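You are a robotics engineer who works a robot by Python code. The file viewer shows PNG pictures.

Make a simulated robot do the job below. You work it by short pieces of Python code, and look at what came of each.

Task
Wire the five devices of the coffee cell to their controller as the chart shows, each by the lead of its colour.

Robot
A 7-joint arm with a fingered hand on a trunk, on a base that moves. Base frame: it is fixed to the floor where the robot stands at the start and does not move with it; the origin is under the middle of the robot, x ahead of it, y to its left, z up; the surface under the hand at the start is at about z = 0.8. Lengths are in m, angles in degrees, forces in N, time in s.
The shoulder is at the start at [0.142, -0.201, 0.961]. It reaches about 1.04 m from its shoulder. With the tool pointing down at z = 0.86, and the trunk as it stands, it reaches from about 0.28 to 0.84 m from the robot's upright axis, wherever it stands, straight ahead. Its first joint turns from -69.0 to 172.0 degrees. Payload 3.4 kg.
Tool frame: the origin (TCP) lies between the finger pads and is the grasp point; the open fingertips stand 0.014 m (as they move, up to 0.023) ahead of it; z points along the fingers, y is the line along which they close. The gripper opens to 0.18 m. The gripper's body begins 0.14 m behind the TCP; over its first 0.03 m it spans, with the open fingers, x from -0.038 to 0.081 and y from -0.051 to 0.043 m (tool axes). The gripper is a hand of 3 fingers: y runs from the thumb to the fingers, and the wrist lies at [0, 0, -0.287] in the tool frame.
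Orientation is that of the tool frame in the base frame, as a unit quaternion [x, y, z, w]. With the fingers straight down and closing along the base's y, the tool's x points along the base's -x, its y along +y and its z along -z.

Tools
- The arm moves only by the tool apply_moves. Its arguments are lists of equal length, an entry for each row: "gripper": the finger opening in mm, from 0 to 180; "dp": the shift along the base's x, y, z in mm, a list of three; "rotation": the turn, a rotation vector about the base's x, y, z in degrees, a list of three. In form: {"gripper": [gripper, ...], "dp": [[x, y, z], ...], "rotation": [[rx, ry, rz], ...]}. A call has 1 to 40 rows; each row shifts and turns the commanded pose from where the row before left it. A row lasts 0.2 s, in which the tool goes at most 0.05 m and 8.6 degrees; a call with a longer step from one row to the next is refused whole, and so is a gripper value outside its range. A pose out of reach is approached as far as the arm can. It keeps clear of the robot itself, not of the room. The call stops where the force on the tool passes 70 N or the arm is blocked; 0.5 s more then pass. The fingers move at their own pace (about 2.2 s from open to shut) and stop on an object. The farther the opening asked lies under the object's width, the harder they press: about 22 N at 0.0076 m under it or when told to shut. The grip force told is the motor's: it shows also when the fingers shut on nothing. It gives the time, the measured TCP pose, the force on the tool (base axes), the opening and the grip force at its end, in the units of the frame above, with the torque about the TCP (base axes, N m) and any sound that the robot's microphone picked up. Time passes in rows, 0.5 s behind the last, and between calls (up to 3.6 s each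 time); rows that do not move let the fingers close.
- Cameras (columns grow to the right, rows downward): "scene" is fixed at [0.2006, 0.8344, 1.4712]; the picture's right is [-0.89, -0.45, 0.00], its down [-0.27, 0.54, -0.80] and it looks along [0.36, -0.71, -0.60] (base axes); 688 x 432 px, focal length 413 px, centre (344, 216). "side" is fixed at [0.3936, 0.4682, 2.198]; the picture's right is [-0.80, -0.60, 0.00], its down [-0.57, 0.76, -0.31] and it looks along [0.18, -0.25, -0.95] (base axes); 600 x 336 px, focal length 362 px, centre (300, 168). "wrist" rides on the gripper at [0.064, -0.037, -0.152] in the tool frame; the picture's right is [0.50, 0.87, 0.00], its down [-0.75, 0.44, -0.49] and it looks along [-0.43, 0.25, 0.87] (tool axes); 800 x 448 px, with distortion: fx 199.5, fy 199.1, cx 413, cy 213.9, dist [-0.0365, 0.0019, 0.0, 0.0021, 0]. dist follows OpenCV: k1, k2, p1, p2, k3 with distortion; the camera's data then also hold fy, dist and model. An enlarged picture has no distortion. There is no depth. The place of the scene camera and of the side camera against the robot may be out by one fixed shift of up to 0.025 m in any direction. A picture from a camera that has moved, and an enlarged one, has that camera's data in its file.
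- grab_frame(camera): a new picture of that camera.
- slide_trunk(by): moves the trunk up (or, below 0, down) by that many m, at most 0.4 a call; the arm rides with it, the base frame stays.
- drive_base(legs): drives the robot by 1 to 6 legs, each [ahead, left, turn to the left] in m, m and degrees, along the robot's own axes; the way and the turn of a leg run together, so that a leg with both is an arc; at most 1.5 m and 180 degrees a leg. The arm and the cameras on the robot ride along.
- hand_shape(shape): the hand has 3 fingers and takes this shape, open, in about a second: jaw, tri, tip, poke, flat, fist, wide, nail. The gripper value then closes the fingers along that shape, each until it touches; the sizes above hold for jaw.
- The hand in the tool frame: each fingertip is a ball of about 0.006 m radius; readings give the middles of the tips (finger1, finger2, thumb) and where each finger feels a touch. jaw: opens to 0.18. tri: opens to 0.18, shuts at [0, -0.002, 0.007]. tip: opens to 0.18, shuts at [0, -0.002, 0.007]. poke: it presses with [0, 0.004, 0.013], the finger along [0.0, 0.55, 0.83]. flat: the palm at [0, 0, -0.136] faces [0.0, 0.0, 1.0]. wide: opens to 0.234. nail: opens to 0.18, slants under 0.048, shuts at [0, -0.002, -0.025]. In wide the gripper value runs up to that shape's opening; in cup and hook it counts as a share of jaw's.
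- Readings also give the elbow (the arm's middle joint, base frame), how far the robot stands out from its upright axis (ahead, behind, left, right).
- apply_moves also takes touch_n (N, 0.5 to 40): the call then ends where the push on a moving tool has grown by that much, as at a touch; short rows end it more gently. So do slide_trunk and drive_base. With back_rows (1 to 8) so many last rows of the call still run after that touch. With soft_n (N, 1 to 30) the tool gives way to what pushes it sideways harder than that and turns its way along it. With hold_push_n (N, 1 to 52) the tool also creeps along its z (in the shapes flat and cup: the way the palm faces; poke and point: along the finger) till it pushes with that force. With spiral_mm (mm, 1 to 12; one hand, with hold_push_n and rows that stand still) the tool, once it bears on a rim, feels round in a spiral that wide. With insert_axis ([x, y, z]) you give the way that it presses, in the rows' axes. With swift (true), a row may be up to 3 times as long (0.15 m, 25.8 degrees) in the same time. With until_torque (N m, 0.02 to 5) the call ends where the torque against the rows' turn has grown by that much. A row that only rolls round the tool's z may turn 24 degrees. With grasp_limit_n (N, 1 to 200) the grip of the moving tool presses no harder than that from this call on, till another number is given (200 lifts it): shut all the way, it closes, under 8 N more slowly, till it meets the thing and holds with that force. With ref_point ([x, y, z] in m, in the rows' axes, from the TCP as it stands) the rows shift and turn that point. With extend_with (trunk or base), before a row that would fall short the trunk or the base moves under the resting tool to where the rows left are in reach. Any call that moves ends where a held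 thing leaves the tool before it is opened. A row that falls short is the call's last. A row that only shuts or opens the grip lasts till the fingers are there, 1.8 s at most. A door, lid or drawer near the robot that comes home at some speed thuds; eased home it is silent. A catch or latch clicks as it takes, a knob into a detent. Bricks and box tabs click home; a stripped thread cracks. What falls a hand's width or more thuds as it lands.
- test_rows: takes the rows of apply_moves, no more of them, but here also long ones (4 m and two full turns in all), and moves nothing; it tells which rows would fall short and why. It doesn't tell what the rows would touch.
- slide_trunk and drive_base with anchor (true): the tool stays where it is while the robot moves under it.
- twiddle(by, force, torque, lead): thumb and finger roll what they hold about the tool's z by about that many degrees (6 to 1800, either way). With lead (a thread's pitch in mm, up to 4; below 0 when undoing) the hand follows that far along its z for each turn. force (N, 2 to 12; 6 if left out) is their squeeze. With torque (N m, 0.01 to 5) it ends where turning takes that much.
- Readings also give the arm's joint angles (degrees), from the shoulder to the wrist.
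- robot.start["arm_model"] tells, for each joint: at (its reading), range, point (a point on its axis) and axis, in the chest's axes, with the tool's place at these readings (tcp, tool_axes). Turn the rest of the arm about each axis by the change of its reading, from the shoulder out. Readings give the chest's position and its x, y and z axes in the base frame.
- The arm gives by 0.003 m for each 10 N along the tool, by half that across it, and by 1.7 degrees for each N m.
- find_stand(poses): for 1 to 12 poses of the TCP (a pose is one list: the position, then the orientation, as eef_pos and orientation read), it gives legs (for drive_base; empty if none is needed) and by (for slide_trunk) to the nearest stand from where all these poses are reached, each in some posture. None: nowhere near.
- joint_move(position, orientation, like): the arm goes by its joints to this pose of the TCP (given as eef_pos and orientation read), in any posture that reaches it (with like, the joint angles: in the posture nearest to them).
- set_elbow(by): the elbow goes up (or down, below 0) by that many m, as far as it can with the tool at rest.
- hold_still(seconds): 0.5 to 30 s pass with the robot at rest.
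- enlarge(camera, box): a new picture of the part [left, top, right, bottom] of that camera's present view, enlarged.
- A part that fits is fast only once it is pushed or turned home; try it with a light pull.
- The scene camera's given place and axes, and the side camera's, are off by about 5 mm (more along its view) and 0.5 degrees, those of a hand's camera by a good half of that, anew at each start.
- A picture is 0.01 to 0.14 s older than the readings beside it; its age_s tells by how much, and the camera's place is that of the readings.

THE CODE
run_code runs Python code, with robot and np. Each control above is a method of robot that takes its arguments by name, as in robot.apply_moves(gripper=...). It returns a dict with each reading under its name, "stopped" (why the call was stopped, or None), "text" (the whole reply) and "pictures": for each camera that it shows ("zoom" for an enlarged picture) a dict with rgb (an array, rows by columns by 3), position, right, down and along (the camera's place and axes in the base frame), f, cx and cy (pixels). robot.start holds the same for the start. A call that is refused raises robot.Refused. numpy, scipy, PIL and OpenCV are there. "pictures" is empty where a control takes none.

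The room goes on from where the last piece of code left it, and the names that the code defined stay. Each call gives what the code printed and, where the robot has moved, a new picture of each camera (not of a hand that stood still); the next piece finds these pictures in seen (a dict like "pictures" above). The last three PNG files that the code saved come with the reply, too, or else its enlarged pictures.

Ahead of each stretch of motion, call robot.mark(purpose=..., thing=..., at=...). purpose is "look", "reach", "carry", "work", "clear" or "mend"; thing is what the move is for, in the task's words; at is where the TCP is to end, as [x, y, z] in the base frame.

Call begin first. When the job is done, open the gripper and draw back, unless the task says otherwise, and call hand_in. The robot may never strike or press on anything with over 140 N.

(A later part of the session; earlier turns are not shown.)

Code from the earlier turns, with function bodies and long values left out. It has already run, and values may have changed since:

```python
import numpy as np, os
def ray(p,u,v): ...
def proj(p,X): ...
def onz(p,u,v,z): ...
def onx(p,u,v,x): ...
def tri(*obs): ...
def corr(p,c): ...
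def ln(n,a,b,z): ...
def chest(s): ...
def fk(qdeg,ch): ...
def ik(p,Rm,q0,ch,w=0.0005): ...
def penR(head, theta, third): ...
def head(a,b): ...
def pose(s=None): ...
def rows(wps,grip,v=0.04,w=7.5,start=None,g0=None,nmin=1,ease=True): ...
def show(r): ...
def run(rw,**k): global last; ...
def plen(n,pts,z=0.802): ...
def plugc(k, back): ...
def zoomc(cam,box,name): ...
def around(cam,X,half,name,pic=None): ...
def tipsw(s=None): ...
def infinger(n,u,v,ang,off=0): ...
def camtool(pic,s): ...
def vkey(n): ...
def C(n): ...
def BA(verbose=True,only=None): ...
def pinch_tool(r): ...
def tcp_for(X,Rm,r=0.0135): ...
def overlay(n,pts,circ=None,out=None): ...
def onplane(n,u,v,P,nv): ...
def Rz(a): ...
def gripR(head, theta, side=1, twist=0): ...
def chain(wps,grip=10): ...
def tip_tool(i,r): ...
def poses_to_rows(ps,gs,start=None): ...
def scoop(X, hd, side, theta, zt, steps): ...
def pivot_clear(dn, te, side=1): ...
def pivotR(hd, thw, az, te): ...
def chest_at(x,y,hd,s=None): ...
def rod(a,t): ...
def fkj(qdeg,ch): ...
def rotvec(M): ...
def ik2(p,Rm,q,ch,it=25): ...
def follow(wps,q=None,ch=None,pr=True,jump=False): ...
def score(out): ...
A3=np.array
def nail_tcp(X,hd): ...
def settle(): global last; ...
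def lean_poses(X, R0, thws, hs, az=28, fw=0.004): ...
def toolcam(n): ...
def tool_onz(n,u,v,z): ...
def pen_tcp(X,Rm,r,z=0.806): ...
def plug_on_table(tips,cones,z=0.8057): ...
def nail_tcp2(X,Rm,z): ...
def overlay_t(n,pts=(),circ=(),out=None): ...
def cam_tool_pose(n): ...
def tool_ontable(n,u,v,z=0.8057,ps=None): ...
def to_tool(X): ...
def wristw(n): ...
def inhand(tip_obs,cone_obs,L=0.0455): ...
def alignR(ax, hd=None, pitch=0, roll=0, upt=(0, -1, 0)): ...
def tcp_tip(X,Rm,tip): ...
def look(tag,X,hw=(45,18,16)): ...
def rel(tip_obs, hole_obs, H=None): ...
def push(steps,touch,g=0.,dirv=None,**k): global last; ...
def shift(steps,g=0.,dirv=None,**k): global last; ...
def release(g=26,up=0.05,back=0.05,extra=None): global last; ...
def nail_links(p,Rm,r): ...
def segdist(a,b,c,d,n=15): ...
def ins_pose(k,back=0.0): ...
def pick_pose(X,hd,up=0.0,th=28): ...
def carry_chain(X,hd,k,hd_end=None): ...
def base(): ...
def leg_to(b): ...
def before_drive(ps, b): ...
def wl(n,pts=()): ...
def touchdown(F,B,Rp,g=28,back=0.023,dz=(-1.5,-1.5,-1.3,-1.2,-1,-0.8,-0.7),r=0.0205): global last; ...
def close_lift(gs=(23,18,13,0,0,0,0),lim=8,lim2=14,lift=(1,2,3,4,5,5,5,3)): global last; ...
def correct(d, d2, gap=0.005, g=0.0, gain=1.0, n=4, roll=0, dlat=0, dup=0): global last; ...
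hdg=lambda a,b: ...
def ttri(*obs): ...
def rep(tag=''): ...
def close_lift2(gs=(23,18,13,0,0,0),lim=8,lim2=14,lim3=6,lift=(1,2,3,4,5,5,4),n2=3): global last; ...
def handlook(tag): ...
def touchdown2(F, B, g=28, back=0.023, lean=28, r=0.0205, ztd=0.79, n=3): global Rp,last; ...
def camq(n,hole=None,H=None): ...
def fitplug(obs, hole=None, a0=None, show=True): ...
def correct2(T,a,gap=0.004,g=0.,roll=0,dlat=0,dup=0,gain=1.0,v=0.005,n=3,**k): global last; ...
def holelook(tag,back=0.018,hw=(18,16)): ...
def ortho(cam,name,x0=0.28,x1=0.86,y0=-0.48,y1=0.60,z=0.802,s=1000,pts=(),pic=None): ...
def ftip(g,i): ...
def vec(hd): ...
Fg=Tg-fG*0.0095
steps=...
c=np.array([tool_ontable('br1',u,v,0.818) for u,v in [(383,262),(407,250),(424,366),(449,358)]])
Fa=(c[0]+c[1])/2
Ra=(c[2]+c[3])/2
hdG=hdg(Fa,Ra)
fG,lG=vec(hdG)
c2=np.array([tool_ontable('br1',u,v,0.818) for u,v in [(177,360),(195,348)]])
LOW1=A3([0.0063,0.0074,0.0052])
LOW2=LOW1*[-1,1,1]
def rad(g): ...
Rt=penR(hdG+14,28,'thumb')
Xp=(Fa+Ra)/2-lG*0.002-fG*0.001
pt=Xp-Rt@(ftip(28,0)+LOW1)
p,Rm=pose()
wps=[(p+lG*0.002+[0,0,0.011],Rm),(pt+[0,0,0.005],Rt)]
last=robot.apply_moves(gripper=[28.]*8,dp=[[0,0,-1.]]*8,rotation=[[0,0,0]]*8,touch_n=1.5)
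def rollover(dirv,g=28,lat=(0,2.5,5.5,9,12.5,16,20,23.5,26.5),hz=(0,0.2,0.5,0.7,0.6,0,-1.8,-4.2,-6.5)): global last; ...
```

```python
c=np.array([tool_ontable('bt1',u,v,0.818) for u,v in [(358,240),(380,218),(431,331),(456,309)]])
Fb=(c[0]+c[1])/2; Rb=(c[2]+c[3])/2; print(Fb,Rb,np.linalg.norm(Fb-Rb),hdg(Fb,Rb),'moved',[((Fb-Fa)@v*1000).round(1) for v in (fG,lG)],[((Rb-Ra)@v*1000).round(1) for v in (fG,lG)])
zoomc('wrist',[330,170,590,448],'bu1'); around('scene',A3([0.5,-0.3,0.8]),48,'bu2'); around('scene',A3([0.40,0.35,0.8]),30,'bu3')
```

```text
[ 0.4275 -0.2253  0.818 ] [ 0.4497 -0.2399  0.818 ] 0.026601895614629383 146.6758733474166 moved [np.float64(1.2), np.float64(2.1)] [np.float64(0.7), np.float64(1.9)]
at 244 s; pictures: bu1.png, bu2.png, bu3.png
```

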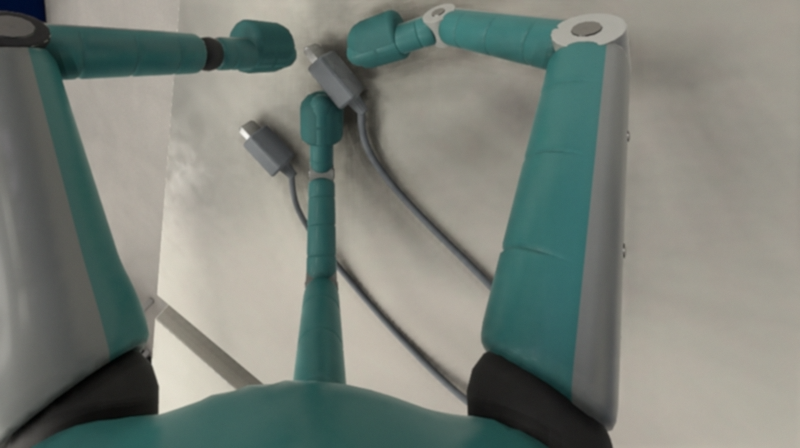

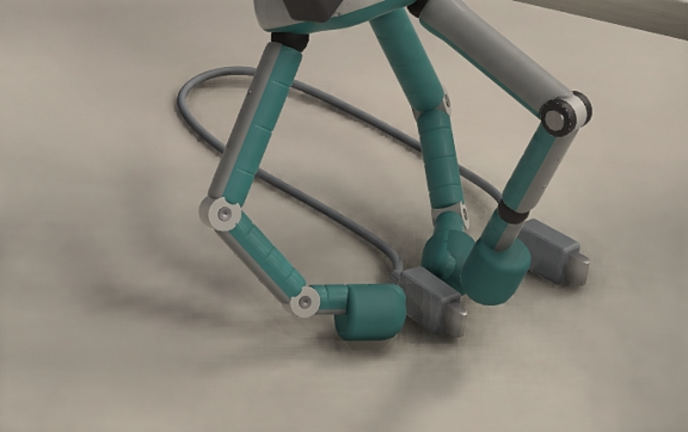

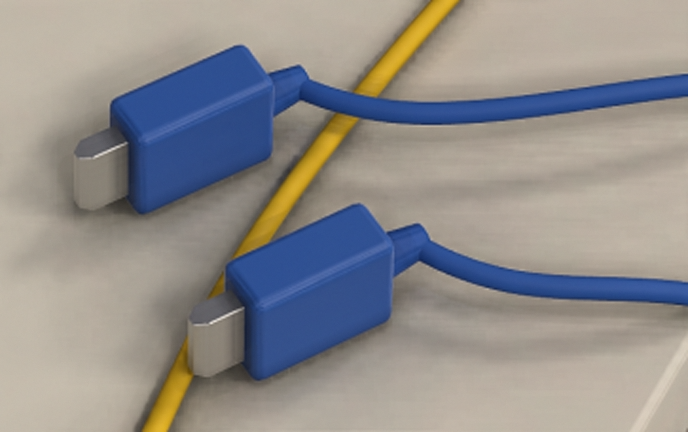

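```python
p,Rm=pose(); hdG=hdg(Fb,Rb); fG,lG=vec(hdG)
Rt=penR(hdG+4,28,'thumb')
Xp=Fb-fG*0.019-lG*0.0005; Xp[2]=0.818
g=20
pt=Xp-Rt@(ftip(g,0)+LOW1); print((pt-p)*1000)
print('f2 low',[(((pt+Rt@(ftip(g,1)+LOW2))-Fb)@v*1000).round(1) for v in (fG,lG)])
wps=[(p+[0,0,0.011],Rm),(pt+[0,0,0.0045],Rt)]
rw=rows(wps,g,v=0.008,w=5); n=len(rw['gripper']); rw['gripper']=[28.]*2+list(map(float,np.linspace(28,g,n-2)))
last=robot.apply_moves(**rw); rep()
last=robot.apply_moves(gripper=[float(g)]*8,dp=[[0,0,-1.]]*8,rotation=[[0,0,0]]*8,touch_n=2.5); rep()
around('scene',Xp,20,'bv0')
rollover(-lG,g,(0,2.5,5.5,8.5,11),(0,0,0.2,0.3,0.3))
zoomc('wrist',[335,145,495,275],'bv1'); around('scene',Xp,20,'bv2')
```

```text
[-10.6831 -19.0829   6.3946]
f2 low [np.float64(-21.9), np.float64(40.4)]
 None [0.4132, -0.2424, 0.8133] [1.0, -0.4, 0.1] ['clock: 245.7', 'opening: 0.0197', 'grasp_force: 0.0', 'fingertips: [[0.0138, 0.0084, -0.0251], [-0.0139, 0.0077, -0.0244], [-0.0001, -0.0171, -0.0251]]']
 stopped in row 8: the force on the tool changed by as much as was asked; the commanded pose now lies on the row's line, as far along as the tool got [0.4149, -0.2436, 0.8075] [0.0, 0.0, 2.2] ['clock: 248.0', 'opening: 0.0203', 'grasp_force: 0.1', 'fingertips: [[0.0138, 0.0084, -0.0251], [-0.0139, 0.0077, -0.0244], [0.0004, -0.0166, -0.0231]]', 'touch: [[0.0202, 0.0157, -0.0204], -, -]']
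 None [0.4205, -0.234, 0.8067] [0.1, 0.5, 3.4] ['clock: 249.4', 'opening: 0.0201', 'grasp_force: 0.0', 'fingertips: [[0.0138, 0.0084, -0.0251], [-0.0139, 0.0077, -0.0244], [0.0004, -0.0166, -0.0231]]', 'touch: [[0.0146, 0.0124, -0.0187], -, -]']
at 249 s; pictures: scene, wrist, side, bv0.png, bv1.png, bv2.png
```

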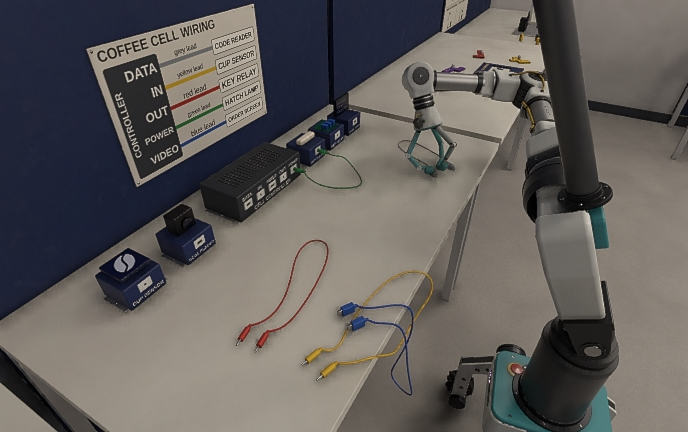

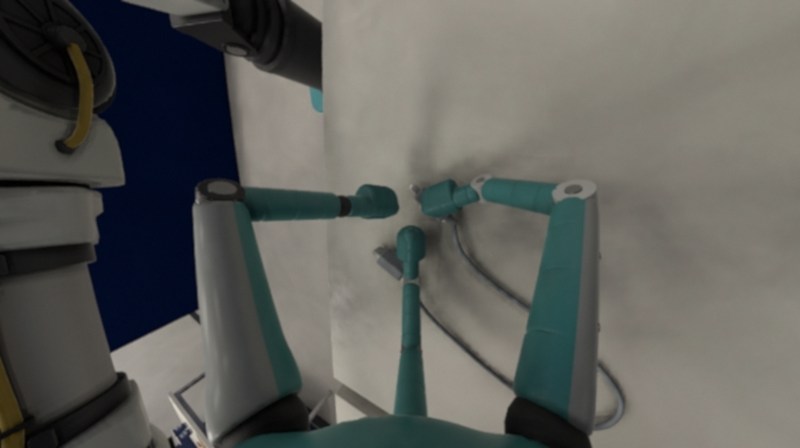

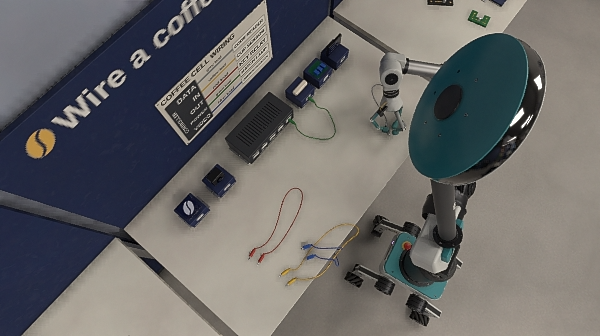

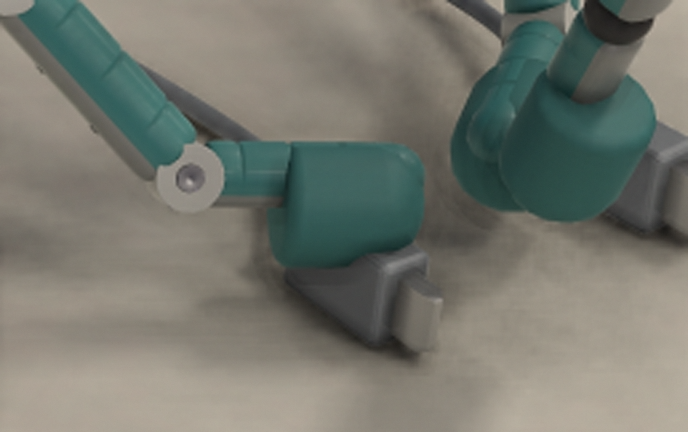

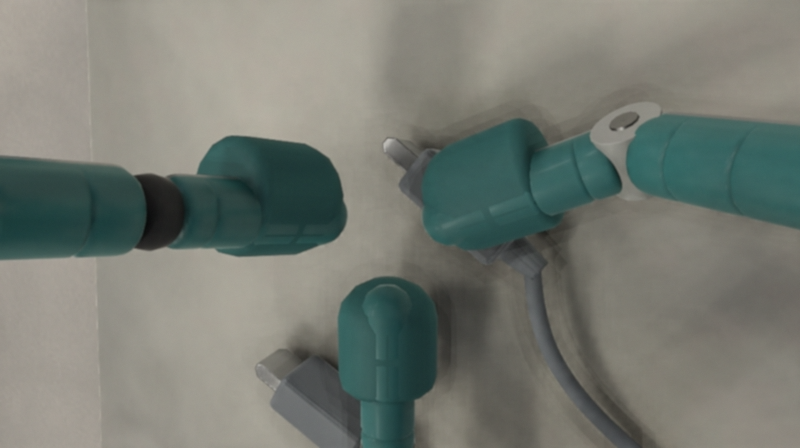

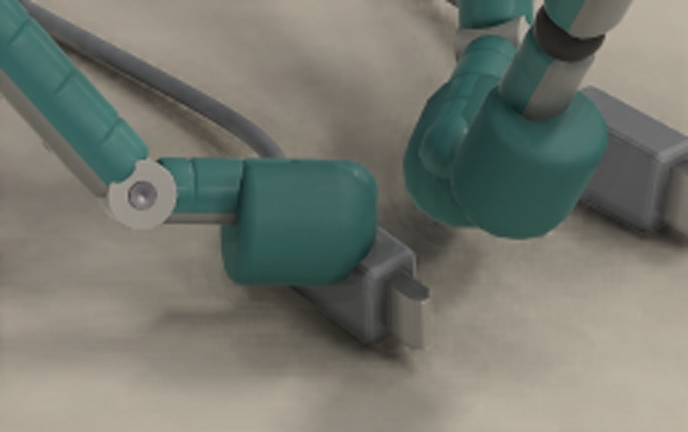

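```python
rollover(-lG,g,(0,3,6,9,12,15,17.5,19.5),(0,0.3,0.3,-0.2,-1.6,-3.9,-6.4,-8.6))
zoomc('wrist',[335,145,495,275],'bw1'); around('scene',Xp-lG*0.012,20,'bw2'); around('scene',A3([0.5,-0.3,0.8]),48,'bw3')
```

```text
None [0.4311, -0.2167, 0.7982] [0.7, 0.5, 0.2] ['clock: 251.4', 'opening: 0.0201', 'grasp_force: 0.0', 'fingertips: [[0.0139, 0.0093, -0.0233], [-0.0139, 0.0077, -0.0244], [0.0004, -0.0166, -0.0231]]']
at 251 s; pictures: scene, wrist, side, bw1.png, bw2.png, bw3.png
```

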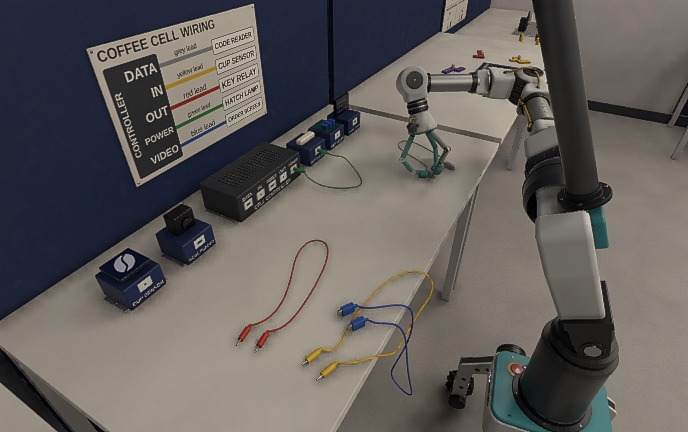

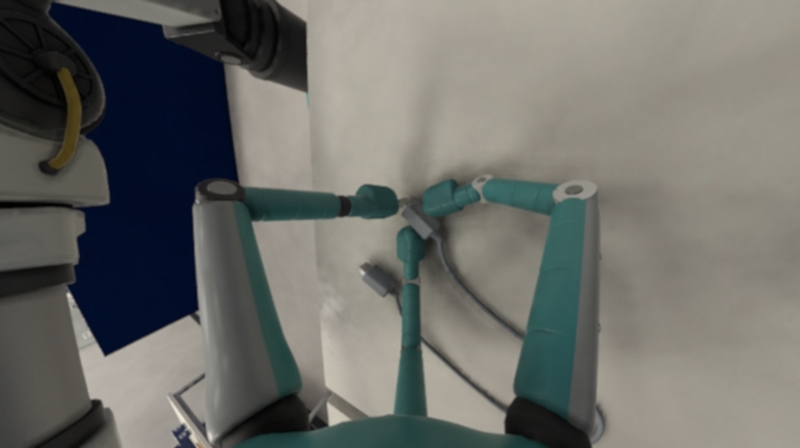

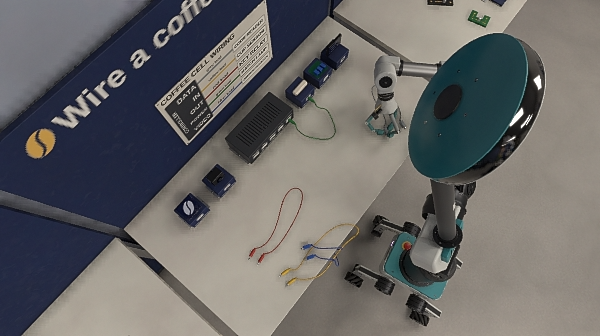

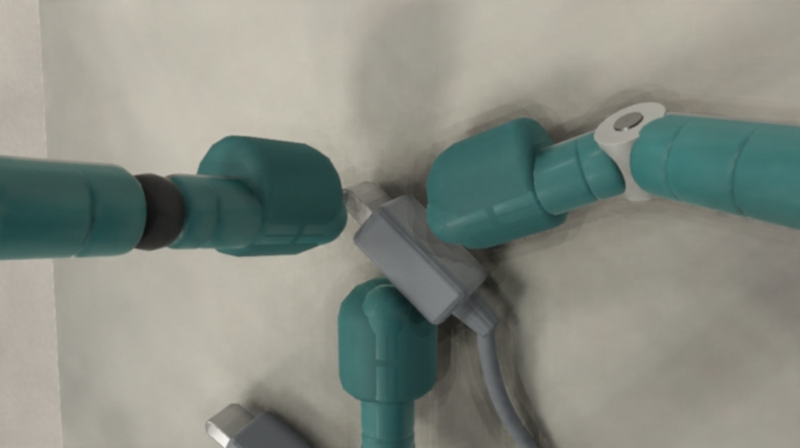

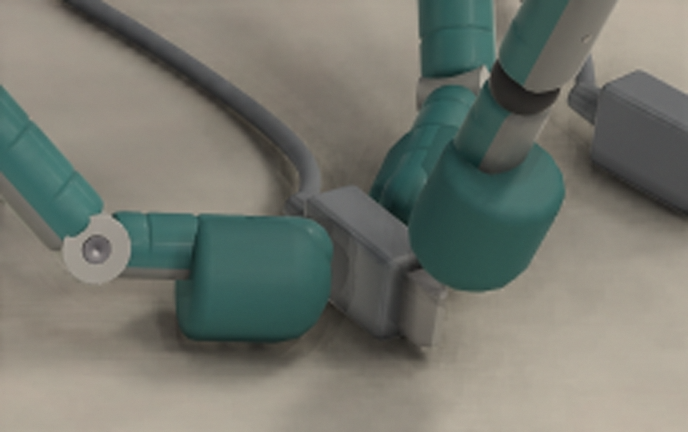

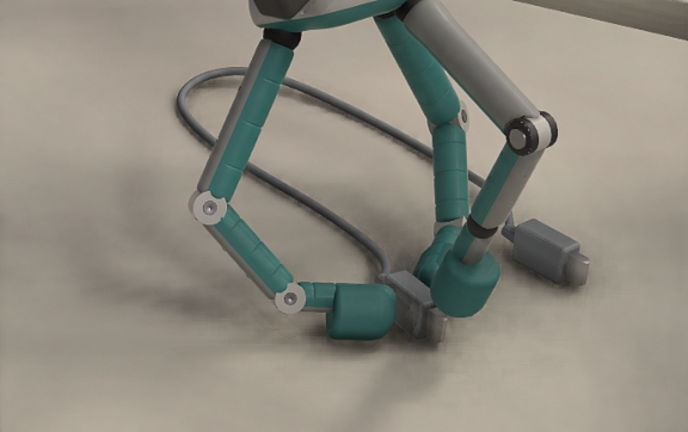

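```python
zoomc('wrist',[375,175,465,255],'bx1'); around('scene',Xp-lG*0.004,12,'bx2'); around('side',Xp-lG*0.004,14,'bx3')
```

```text
at 251 s; pictures: bx1.png, bx2.png, bx3.png
```

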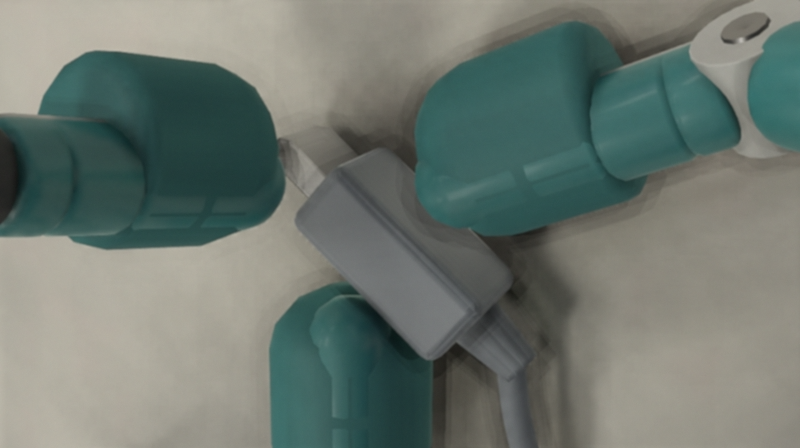

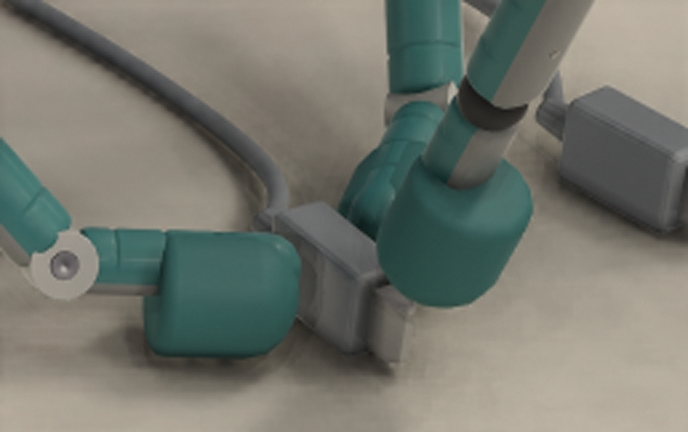

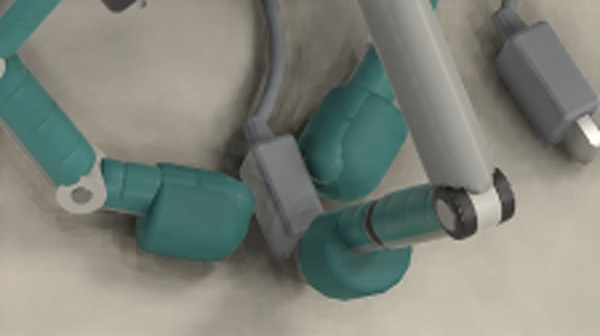

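```python
last=robot.hold_still(seconds=1.0); rep()
zoomc('wrist',[375,175,465,255],'bx1'); around('scene',Xp-lG*0.004,12,'bx2'); around('side',Xp-lG*0.004,14,'bx3')
```

```text
None [0.4311, -0.2167, 0.7982] [0.2, 0.3, -0.6] ['clock: 252.4', 'opening: 0.0199', 'grasp_force: 0.0', 'fingertips: [[0.0143, 0.0085, -0.0253], [-0.0139, 0.0077, -0.0244], [0.0004, -0.0166, -0.0231]]']
at 252 s; pictures: scene, wrist, side, bx1.png, bx2.png, bx3.png
```

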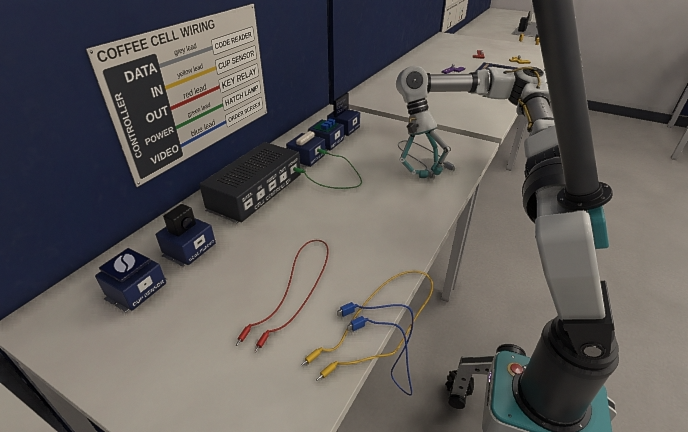

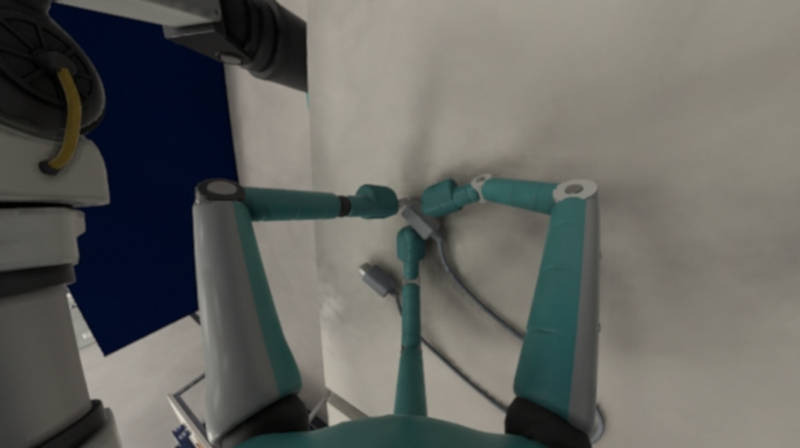

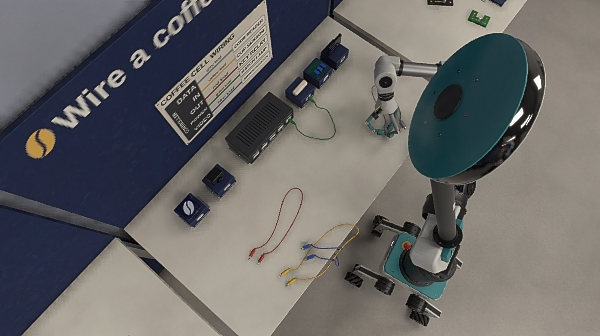

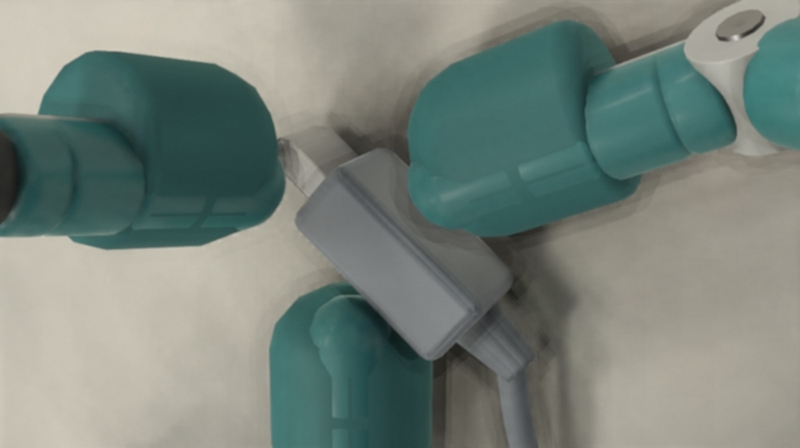

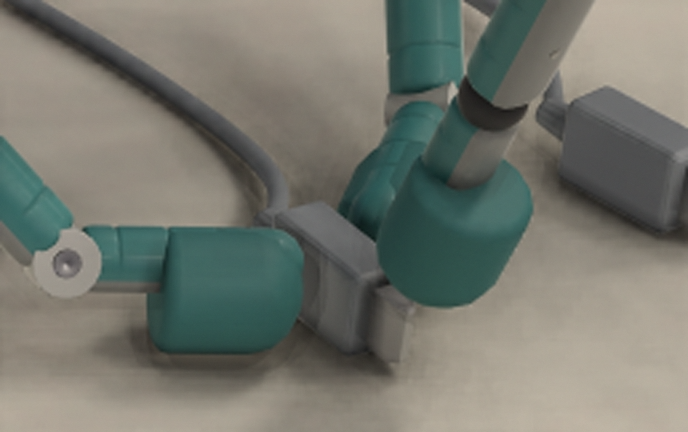

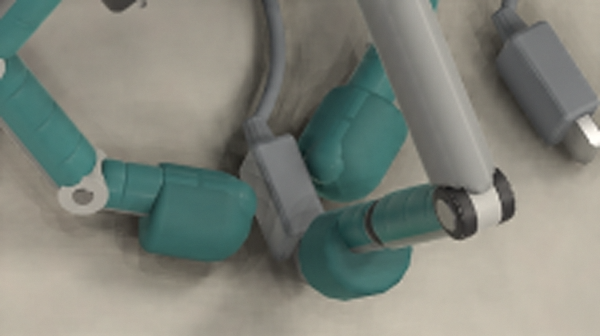

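```python
A_=ttri(('bx1',338,167),('bx2',367,281))
B_=ttri(('bx1',385,150),('bx2',352,352),('bx3',283,263))
C_=ttri(('bx1',478,312),('bx2',282,213),('bx3',256,147))
D_=ttri(('bx1',432,360),('bx2',318,203),('bx3',292,134))
E_=ttri(('bx1',512,280),('bx3',240,172))
for nm,x in zip('ABCDE',(A_,B_,C_,D_,E_)): print(nm,[round((x-Fb)@v*1000,1) for v in (fG,lG)],round((x[2]-0.8)*1000,1))
print([( ((x-Fb)@fG*1000).round(1),((x-Fb)@lG*1000).round(1),round((x[2]-.8)*1000,1)) for x in tipsw()])
```

```text
tool [  5.2  -6.  -18.2] radial 7.9 [1.1, 1.1] world [ 0.4364 -0.2137  0.817 ]
tool [ 4.6  1.9 -4.4] radial 4.9 [1.3, 0.4, 0.9] world [ 0.4366 -0.2145  0.8012]
tool [  1.4  17.8 -30.9] radial 17.8 [1.0, 0.9, 0.4] world [ 0.4582 -0.2302  0.8172]
tool [ -8.6  17.5 -30.3] radial 19.5 [0.8, 0.1, 0.9] world [ 0.4529 -0.2386  0.8167]
tool [  2.3  25.1 -17.8] radial 25.2 [0.2, 0.2] world [ 0.4589 -0.2295  0.8022]
A [np.float64(-1.1), np.float64(-14.6)] 17.0
B [np.float64(-1.7), np.float64(-14.0)] 1.2
C [np.float64(-28.4), np.float64(-12.8)] 17.2
D [np.float64(-28.5), np.float64(-2.8)] 16.7
E [np.float64(-28.6), np.float64(-13.7)] 2.2
[(np.float64(-16.6), np.float64(-24.9), np.float64(16.5)), (np.float64(-17.5), np.float64(3.3), np.float64(16.2)), (np.float64(5.5), np.float64(-9.4), np.float64(26.4))]
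at 252 s; pictures: none, as the robot has not moved
```

```python
print('f2 ball'); ttri(('bx1',343,328),('bx3',320,163))
print('f1 ball'); ttri(('bx1',440,192),('bx3',237,188),('bx2',283,250))
print('f1 link at pad end'); ttri(('bx1',590,122),('bx2',163,260),('bx3',155,188))
print('f1 joint'); ttri(('bx1',755,85),('bx2',70,255),('bx3',85,180))
print(last['fingertips'])
for n in ['bx1','bx2','bx3']:
    q=camq(n); X=tipsw()[0]; print(n,'px/mm',q['f']/((X-q['position'])@q['along'])/1000,[np.round(proj(q,x)) for x in tipsw()], 'view',((X-q['position'])/np.linalg.norm(X-q['position'])).round(2))
```

```text
f2 ball
tool [ -9.1   4.  -30.6] radial 10.0 [0.3, 0.3] world [ 0.4423 -0.2334  0.8233]
f1 ball
tool [ 12.7   6.4 -28.1] radial 14.2 [1.5, 2.6, 1.6] world [ 0.4537 -0.2148  0.82  ]
f1 link at pad end
tool [ 31.9  15.6 -31.9] radial 35.5 [1.2, 0.8, 1.8] world [ 0.4717 -0.2028  0.819 ]
f1 joint
tool [ 46.2  25.5 -36.5] radial 52.7 [0.4, 1.0, 0.6] world [ 0.4882 -0.1957  0.8184]
[[0.0143, 0.0085, -0.0253], [-0.0139, 0.0077, -0.0244], [0.0004, -0.0166, -0.0231]]
bx1 px/mm 7.751665202910756 [array([462., 191.]), array([349., 339.]), array([241., 180.])] view [-0.3  -0.25 -0.92]
bx2 px/mm 5.343342618396936 [array([265., 262.]), array([381., 223.]), array([413., 250.])] view [ 0.21 -0.83 -0.51]
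bx3 px/mm 3.853676496278498 [array([231., 203.]), array([329., 167.]), array([329., 244.])] view [ 0.06 -0.44 -0.89]
at 252 s; pictures: none, as the robot has not moved
```

```python
steps=[lG*4+[0,0,-2],lG*4.2+[0,0,-1.6],lG*2.2+[0,0,0],lG*2.5+[0,0,2.3],lG*3+[0,0,2.6],lG*3+[0,0,2.4],lG*3+[0,0,1.4],lG*2+[0,0,0]]
gs=[27.]+[32.]*7
last=robot.apply_moves(gripper=gs,dp=[list(s) for s in steps],rotation=[[0,0,0]]*len(steps)); rep()
zoomc('wrist',[335,145,495,275],'by1'); around('scene',Xp+lG*0.004,16,'by2'); around('side',Xp+lG*0.004,16,'by3')
```

```text
None [0.4187, -0.2377, 0.8036] [-0.3, 0.3, 0.2] ['clock: 254.5', 'opening: 0.0311', 'grasp_force: 0.2', 'fingertips: [[0.019, 0.0113, -0.0245], [-0.0183, 0.0107, -0.024], [-0.0003, -0.0219, -0.0235]]']
at 255 s; pictures: scene, wrist, side, by1.png, by2.png, by3.png
```

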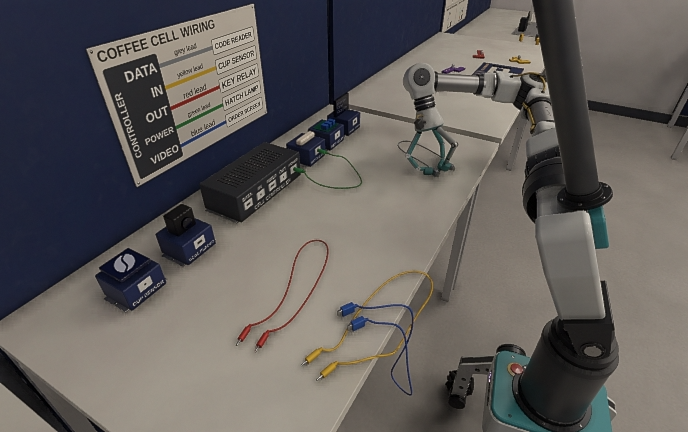

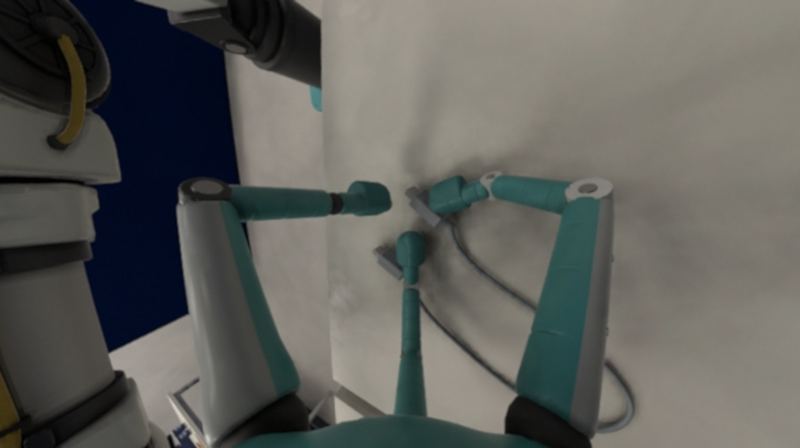

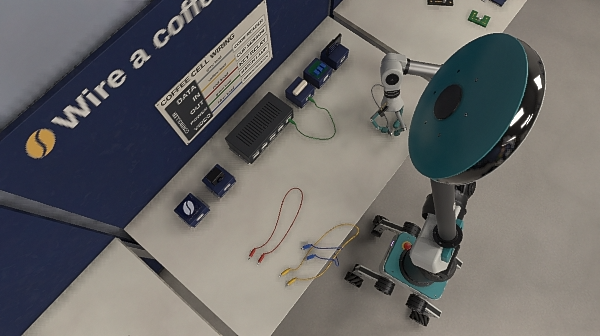

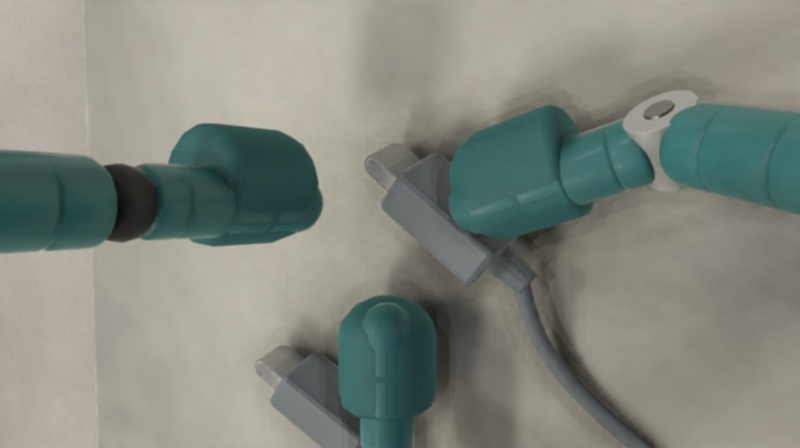

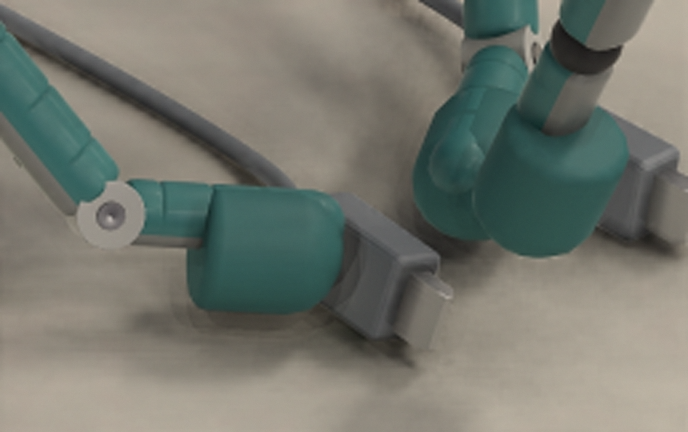

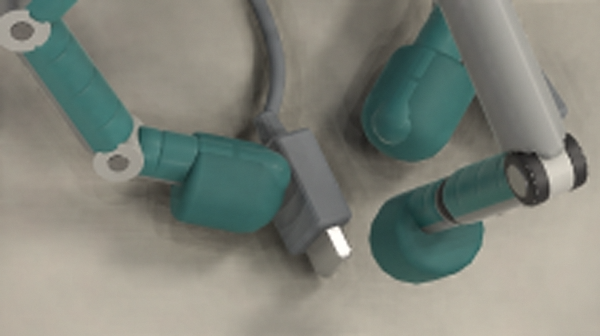

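```python
A_=ttri(('by1',400,178),('by2',403,262),('by3',323,228))
B_=ttri(('by1',436,153),('by2',377,340),('by3',293,255))
D_=ttri(('by1',381,205),('by2',440,255),('by3',349,218))
E_=ttri(('by1',466,284),('by2',343,195),('by3',309,130))
for nm,x in zip('ABDE',(A_,B_,D_,E_)): print(nm,[round((x-Fb)@v*1000,1) for v in (fG,lG)],round((x[2]-0.8)*1000,1))
print([( ((x-Fb)@fG*1000).round(1),((x-Fb)@lG*1000).round(1),round((x[2]-.8)*1000,1)) for x in tipsw()])
d=A_-B_; print('tilt',np.degrees(np.arctan2(d@lG,d[2])))
```

```text
tool [ 12.3  -4.3 -13.9] radial 13.0 [0.5, 0.3, 0.4] world [ 0.4271 -0.2283  0.8179]
tool [16.6  3.2 -0.3] radial 16.9 [0.7, 0.7, 0.3] world [ 0.4293 -0.2247  0.8024]
tool [  3.9  -4.4 -12.9] radial 5.9 [0.4, 0.7, 0.3] world [ 0.4225 -0.2353  0.817 ]
tool [  1.9  19.5 -24.8] radial 19.5 [0.2, 0.5, 0.3] world [ 0.4448 -0.2501  0.8164]
A [np.float64(-1.3), np.float64(2.7)] 17.9
B [np.float64(-1.2), np.float64(-1.6)] 2.4
D [np.float64(-1.4), np.float64(11.1)] 17.0
E [np.float64(-28.1), np.float64(11.2)] 16.4
[(np.float64(-19.5), np.float64(-5.3), np.float64(19.9)), (np.float64(-21.5), np.float64(31.9), np.float64(19.8)), (np.float64(8.8), np.float64(16.0), np.float64(34.6))]
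tilt 15.319266685306392
at 255 s; pictures: none, as the robot has not moved
```

```python
steps=[lG*2.5+[0,0,0.8],lG*3+[0,0,0.7],lG*3+[0,0,0],lG*2+[0,0,0]]
last=robot.apply_moves(gripper=[32.]*4,dp=[list(s) for s in steps],rotation=[[0,0,0]]*len(steps)); rep()
zoomc('wrist',[335,145,495,275],'bz1'); around('scene',Xp+lG*0.014,16,'bz2'); around('side',Xp+lG*0.014,16,'bz3')
```

```text
None [0.412, -0.2466, 0.8058] [0.4, 0.0, 1.0] ['clock: 255.8', 'opening: 0.0312', 'grasp_force: 0.1', 'fingertips: [[0.019, 0.0113, -0.0245], [-0.019, 0.0106, -0.0251], [-0.0003, -0.0219, -0.0235]]', 'touch: [-, [-0.0395, 0.0228, -0.0273], -]']
at 256 s; pictures: scene, wrist, side, bz1.png, bz2.png, bz3.png
```

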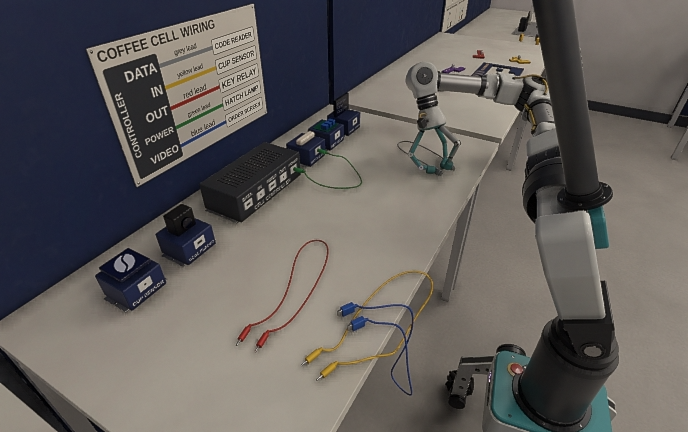

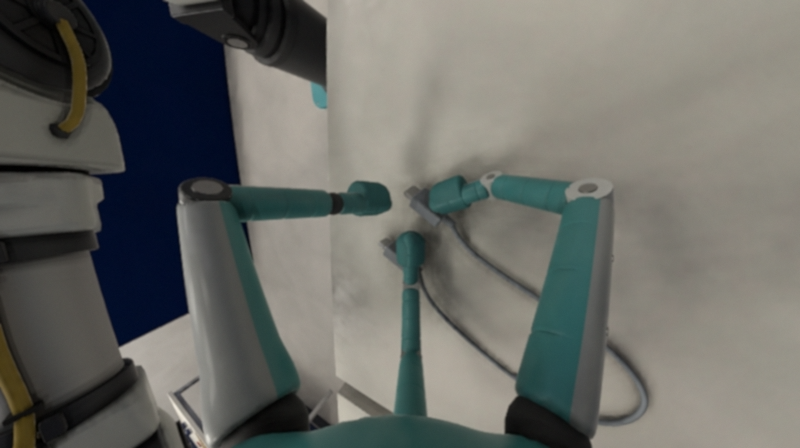

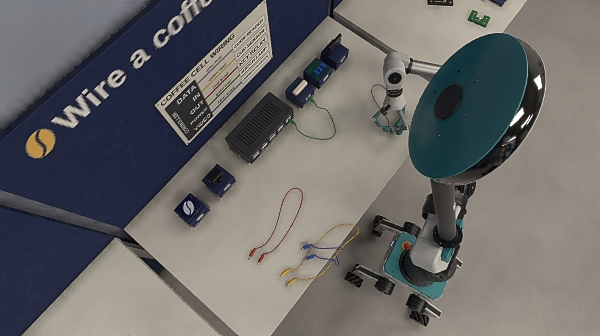

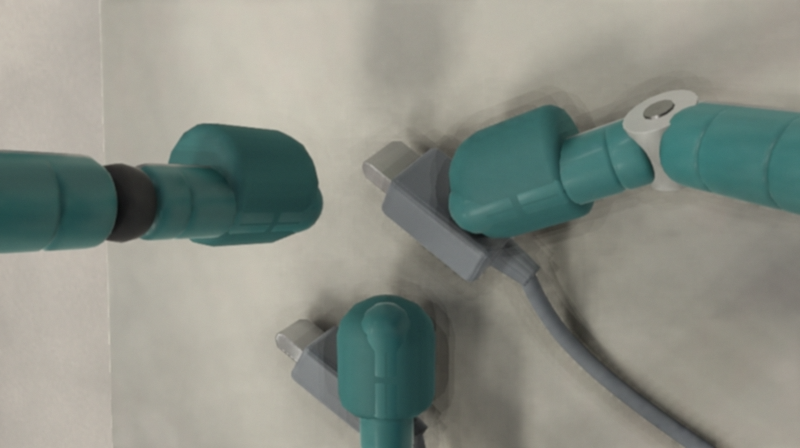

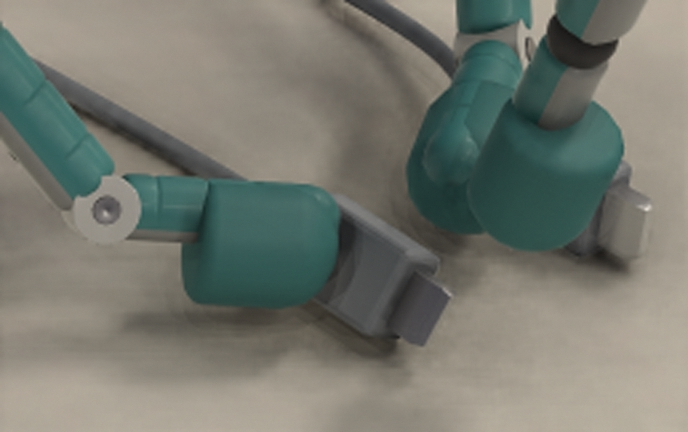

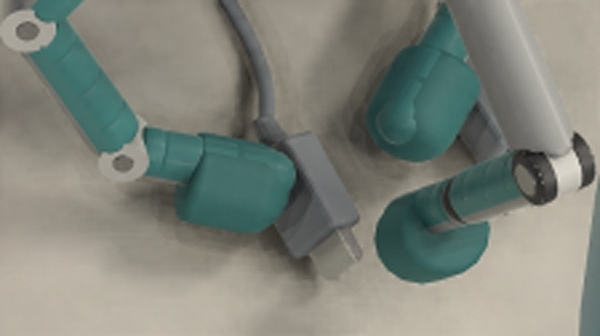

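```python
A_=ttri(('bz1',399,178),('bz2',407,252),('bz3',332,228))
B_=ttri(('bz1',436,149),('bz2',369,337),('bz3',296,257))
D_=ttri(('bz1',383,208),('bz2',439,262),('bz3',359,220))
E_=ttri(('bz1',472,280),('bz2',338,196),('bz3',313,133))
for nm,x in zip('ABDE',(A_,B_,D_,E_)): print(nm,[round((x-Fb)@v*1000,1) for v in (fG,lG)],round((x[2]-0.8)*1000,1))
print([( ((x-Fb)@fG*1000).round(1),((x-Fb)@lG*1000).round(1),round((x[2]-.8)*1000,1)) for x in tipsw()])
d=A_-B_; print('tilt',np.degrees(np.arctan2(d@lG,d[2])))
g2=tool_ontable('bz1',298,368,0.818); print('G2',[round((g2-Fb)@v*1000,1) for v in (fG,lG)])
around('scene',A3([0.5,-0.3,0.8]),48,'ca2')
```

```text
tool [ 12.4  -4.6 -14.6] radial 13.3 [0.5, 0.5, 0.1] world [ 0.4205 -0.237   0.8208]
tool [18.2  3.3 -0.4] radial 18.5 [0.5, 0.4, 0.7] world [ 0.4236 -0.2323  0.8046]
tool [  2.8  -2.4 -10.3] radial 3.7 [0.4, 0.3, 0.5] world [ 0.4158 -0.2455  0.816 ]
tool [  2.8  20.7 -23.7] radial 20.9 [0.3, 0.5, 0.3] world [ 0.4391 -0.2584  0.817 ]
A [np.float64(-0.6), np.float64(13.6)] 20.8
B [np.float64(-0.6), np.float64(7.9)] 4.6
D [np.float64(-1.3), np.float64(23.3)] 16.0
E [np.float64(-27.9), np.float64(21.3)] 17.0
[(np.float64(-18.8), np.float64(5.7), np.float64(22.1)), (np.float64(-21.3), np.float64(43.7), np.float64(23.0)), (np.float64(9.5), np.float64(27.1), np.float64(36.8))]
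tilt 19.36456119782426
G2 [np.float64(-8.9), np.float64(73.7)]
at 256 s; pictures: ca2.png
```

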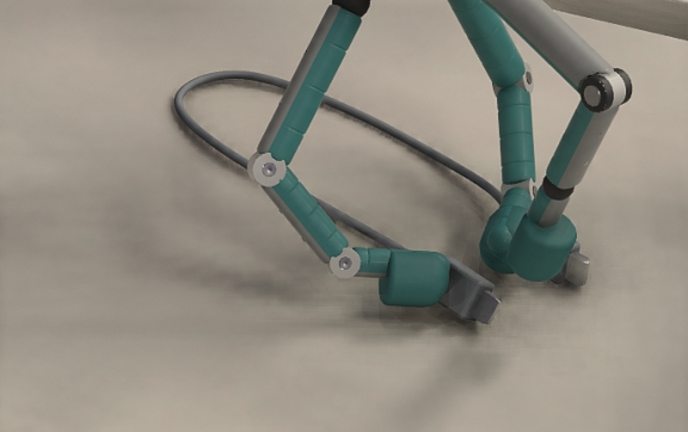

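```python
steps=[lG*1.5+[0,0,1.0],lG*2+[0,0,0.8],lG*2+[0,0,0.2],lG*1.5+[0,0,0]]
last=robot.apply_moves(gripper=[28.,25.,25.,25.],dp=[list(s) for s in steps],rotation=[[0,0,0]]*len(steps)); rep()
zoomc('wrist',[335,145,495,275],'cb1'); around('scene',Xp+lG*0.024,16,'cb2'); around('side',Xp+lG*0.024,16,'cb3')
```

```text
None [0.4091, -0.2522, 0.8075] [-0.2, 0.5, 2.2] ['clock: 257.3', 'opening: 0.0253', 'grasp_force: 0.1', 'fingertips: [[0.0162, 0.009, -0.0249], [-0.016, 0.0081, -0.025], [-0.0003, -0.0186, -0.0248]]', 'touch: [[0.0216, 0.0159, -0.0196], -, -]']
at 257 s; pictures: scene, wrist, side, cb1.png, cb2.png, cb3.png
```

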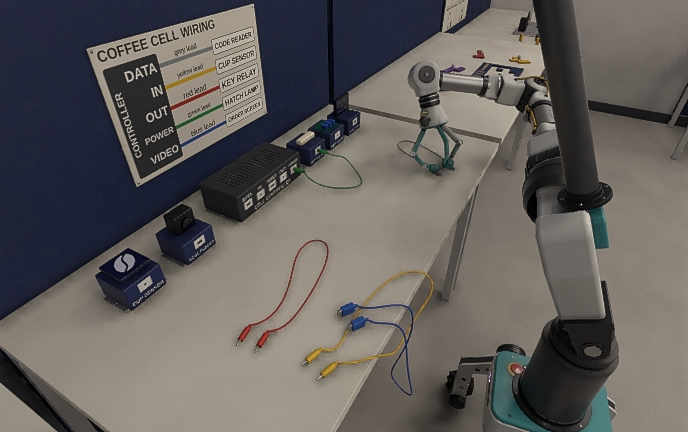

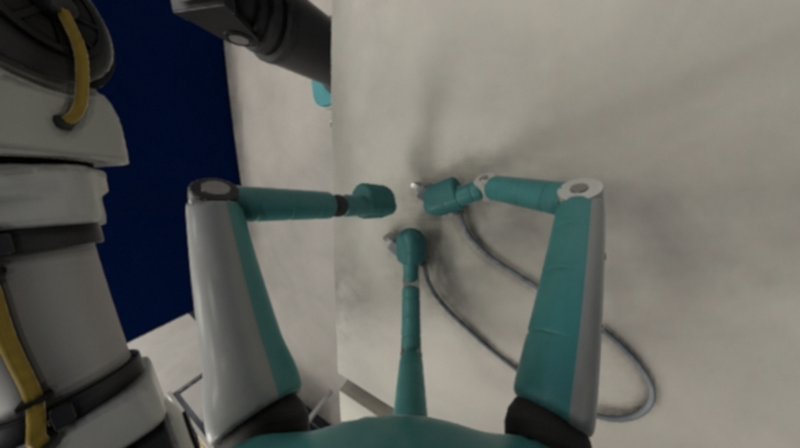

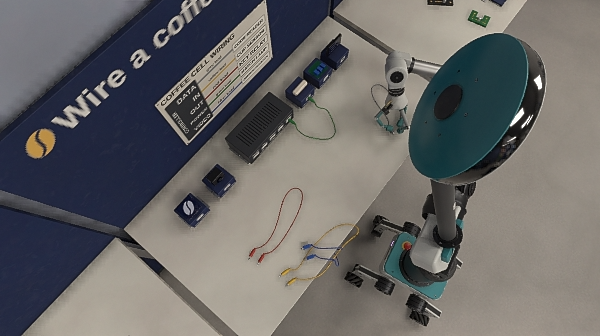

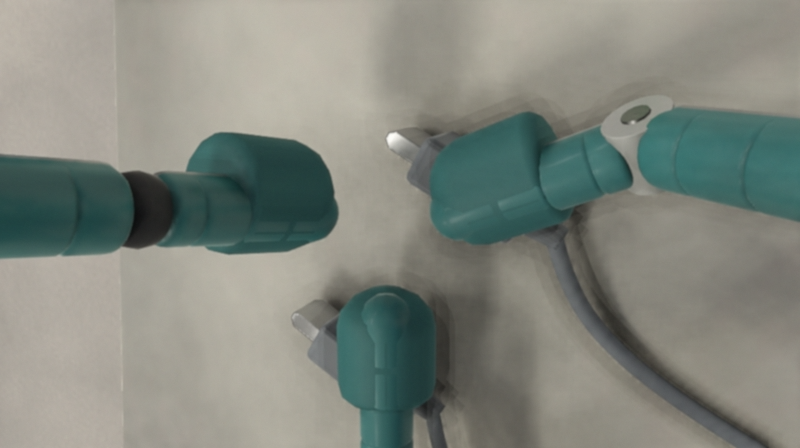

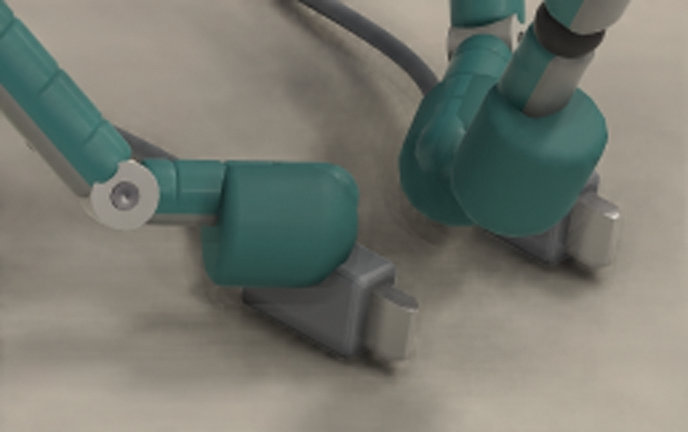

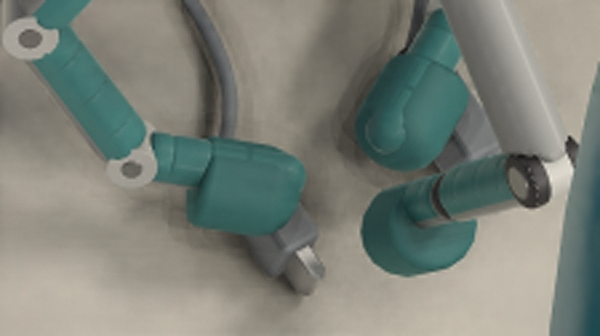

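```python
p,Rm=pose()
Fc=tool_ontable('cb1',420,163,0.818); print([round((Fc-Fb)@v*1000,1) for v in (fG,lG)], [round((p+Rm@A3([0.0216,0.0159,-0.0196])-Fb)@v*1000,1) for v in (fG,lG)])
g=11
con=Fc-fG*0.016; con[2]=0.818
off=LOW1+A3([0.828,0.478,-0.29])*0.0075
pt=con-Rm@(ftip(g,0)+off); d=(pt-p)*1000; print(d@fG,d@lG,d[2])
dp=[[0,0,2.5]]+[list(A3([d[0],d[1],0])/3)]*3
last=robot.apply_moves(gripper=[25.,19.,14.,float(g)],dp=dp,rotation=[[0,0,0]]*4); rep()
last=robot.apply_moves(gripper=[float(g)]*6,dp=[[0,0,-1.]]*6,rotation=[[0,0,0]]*6,touch_n=2.5); rep()
around('scene',con,16,'cc0')
rollover(-lG,g,(0,2.5,5.5,8.5,11),(0,0.7,1.3,1.6,1.6))
zoomc('wrist',[335,145,495,275],'cc1'); around('scene',con,16,'cc2')
```

```text
[np.float64(-2.3), np.float64(15.3)] [np.float64(-21.0), np.float64(9.3)]
4.289660101417148 6.952652460065992 -0.6356725064032842
 None [0.402, -0.2558, 0.8096] [0.2, 0.1, 0.6] ['clock: 258.5', 'opening: 0.0108', 'grasp_force: 0.0', 'fingertips: [[0.0105, 0.0048, -0.0254], [-0.0096, 0.0058, -0.0251], [0.0, -0.0126, -0.0252]]']
 stopped in row 6: the force on the tool changed by as much as was asked; the commanded pose now lies on the row's line, as far along as the tool got [0.4008, -0.2555, 0.8041] [-0.8, -0.3, 2.3] ['clock: 260.7', 'opening: 0.0111', 'grasp_force: 0.0', 'fingertips: [[0.0096, 0.006, -0.0255], [-0.0096, 0.0058, -0.0251], [0.0, -0.0126, -0.0252]]', 'touch: [[0.0295, 0.0194, -0.025], [-0.0326, 0.0228, -0.0262], -]']
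 None [0.4069, -0.2461, 0.8075] [0.9, -0.3, 0.1] ['clock: 262.1', 'opening: 0.0106', 'grasp_force: 0.1', 'fingertips: [[0.0112, 0.0066, -0.0239], [-0.0096, 0.0058, -0.0251], [0.0, -0.0126, -0.0252]]']
at 262 s; pictures: scene, wrist, side, cc0.png, cc1.png, cc2.png
```

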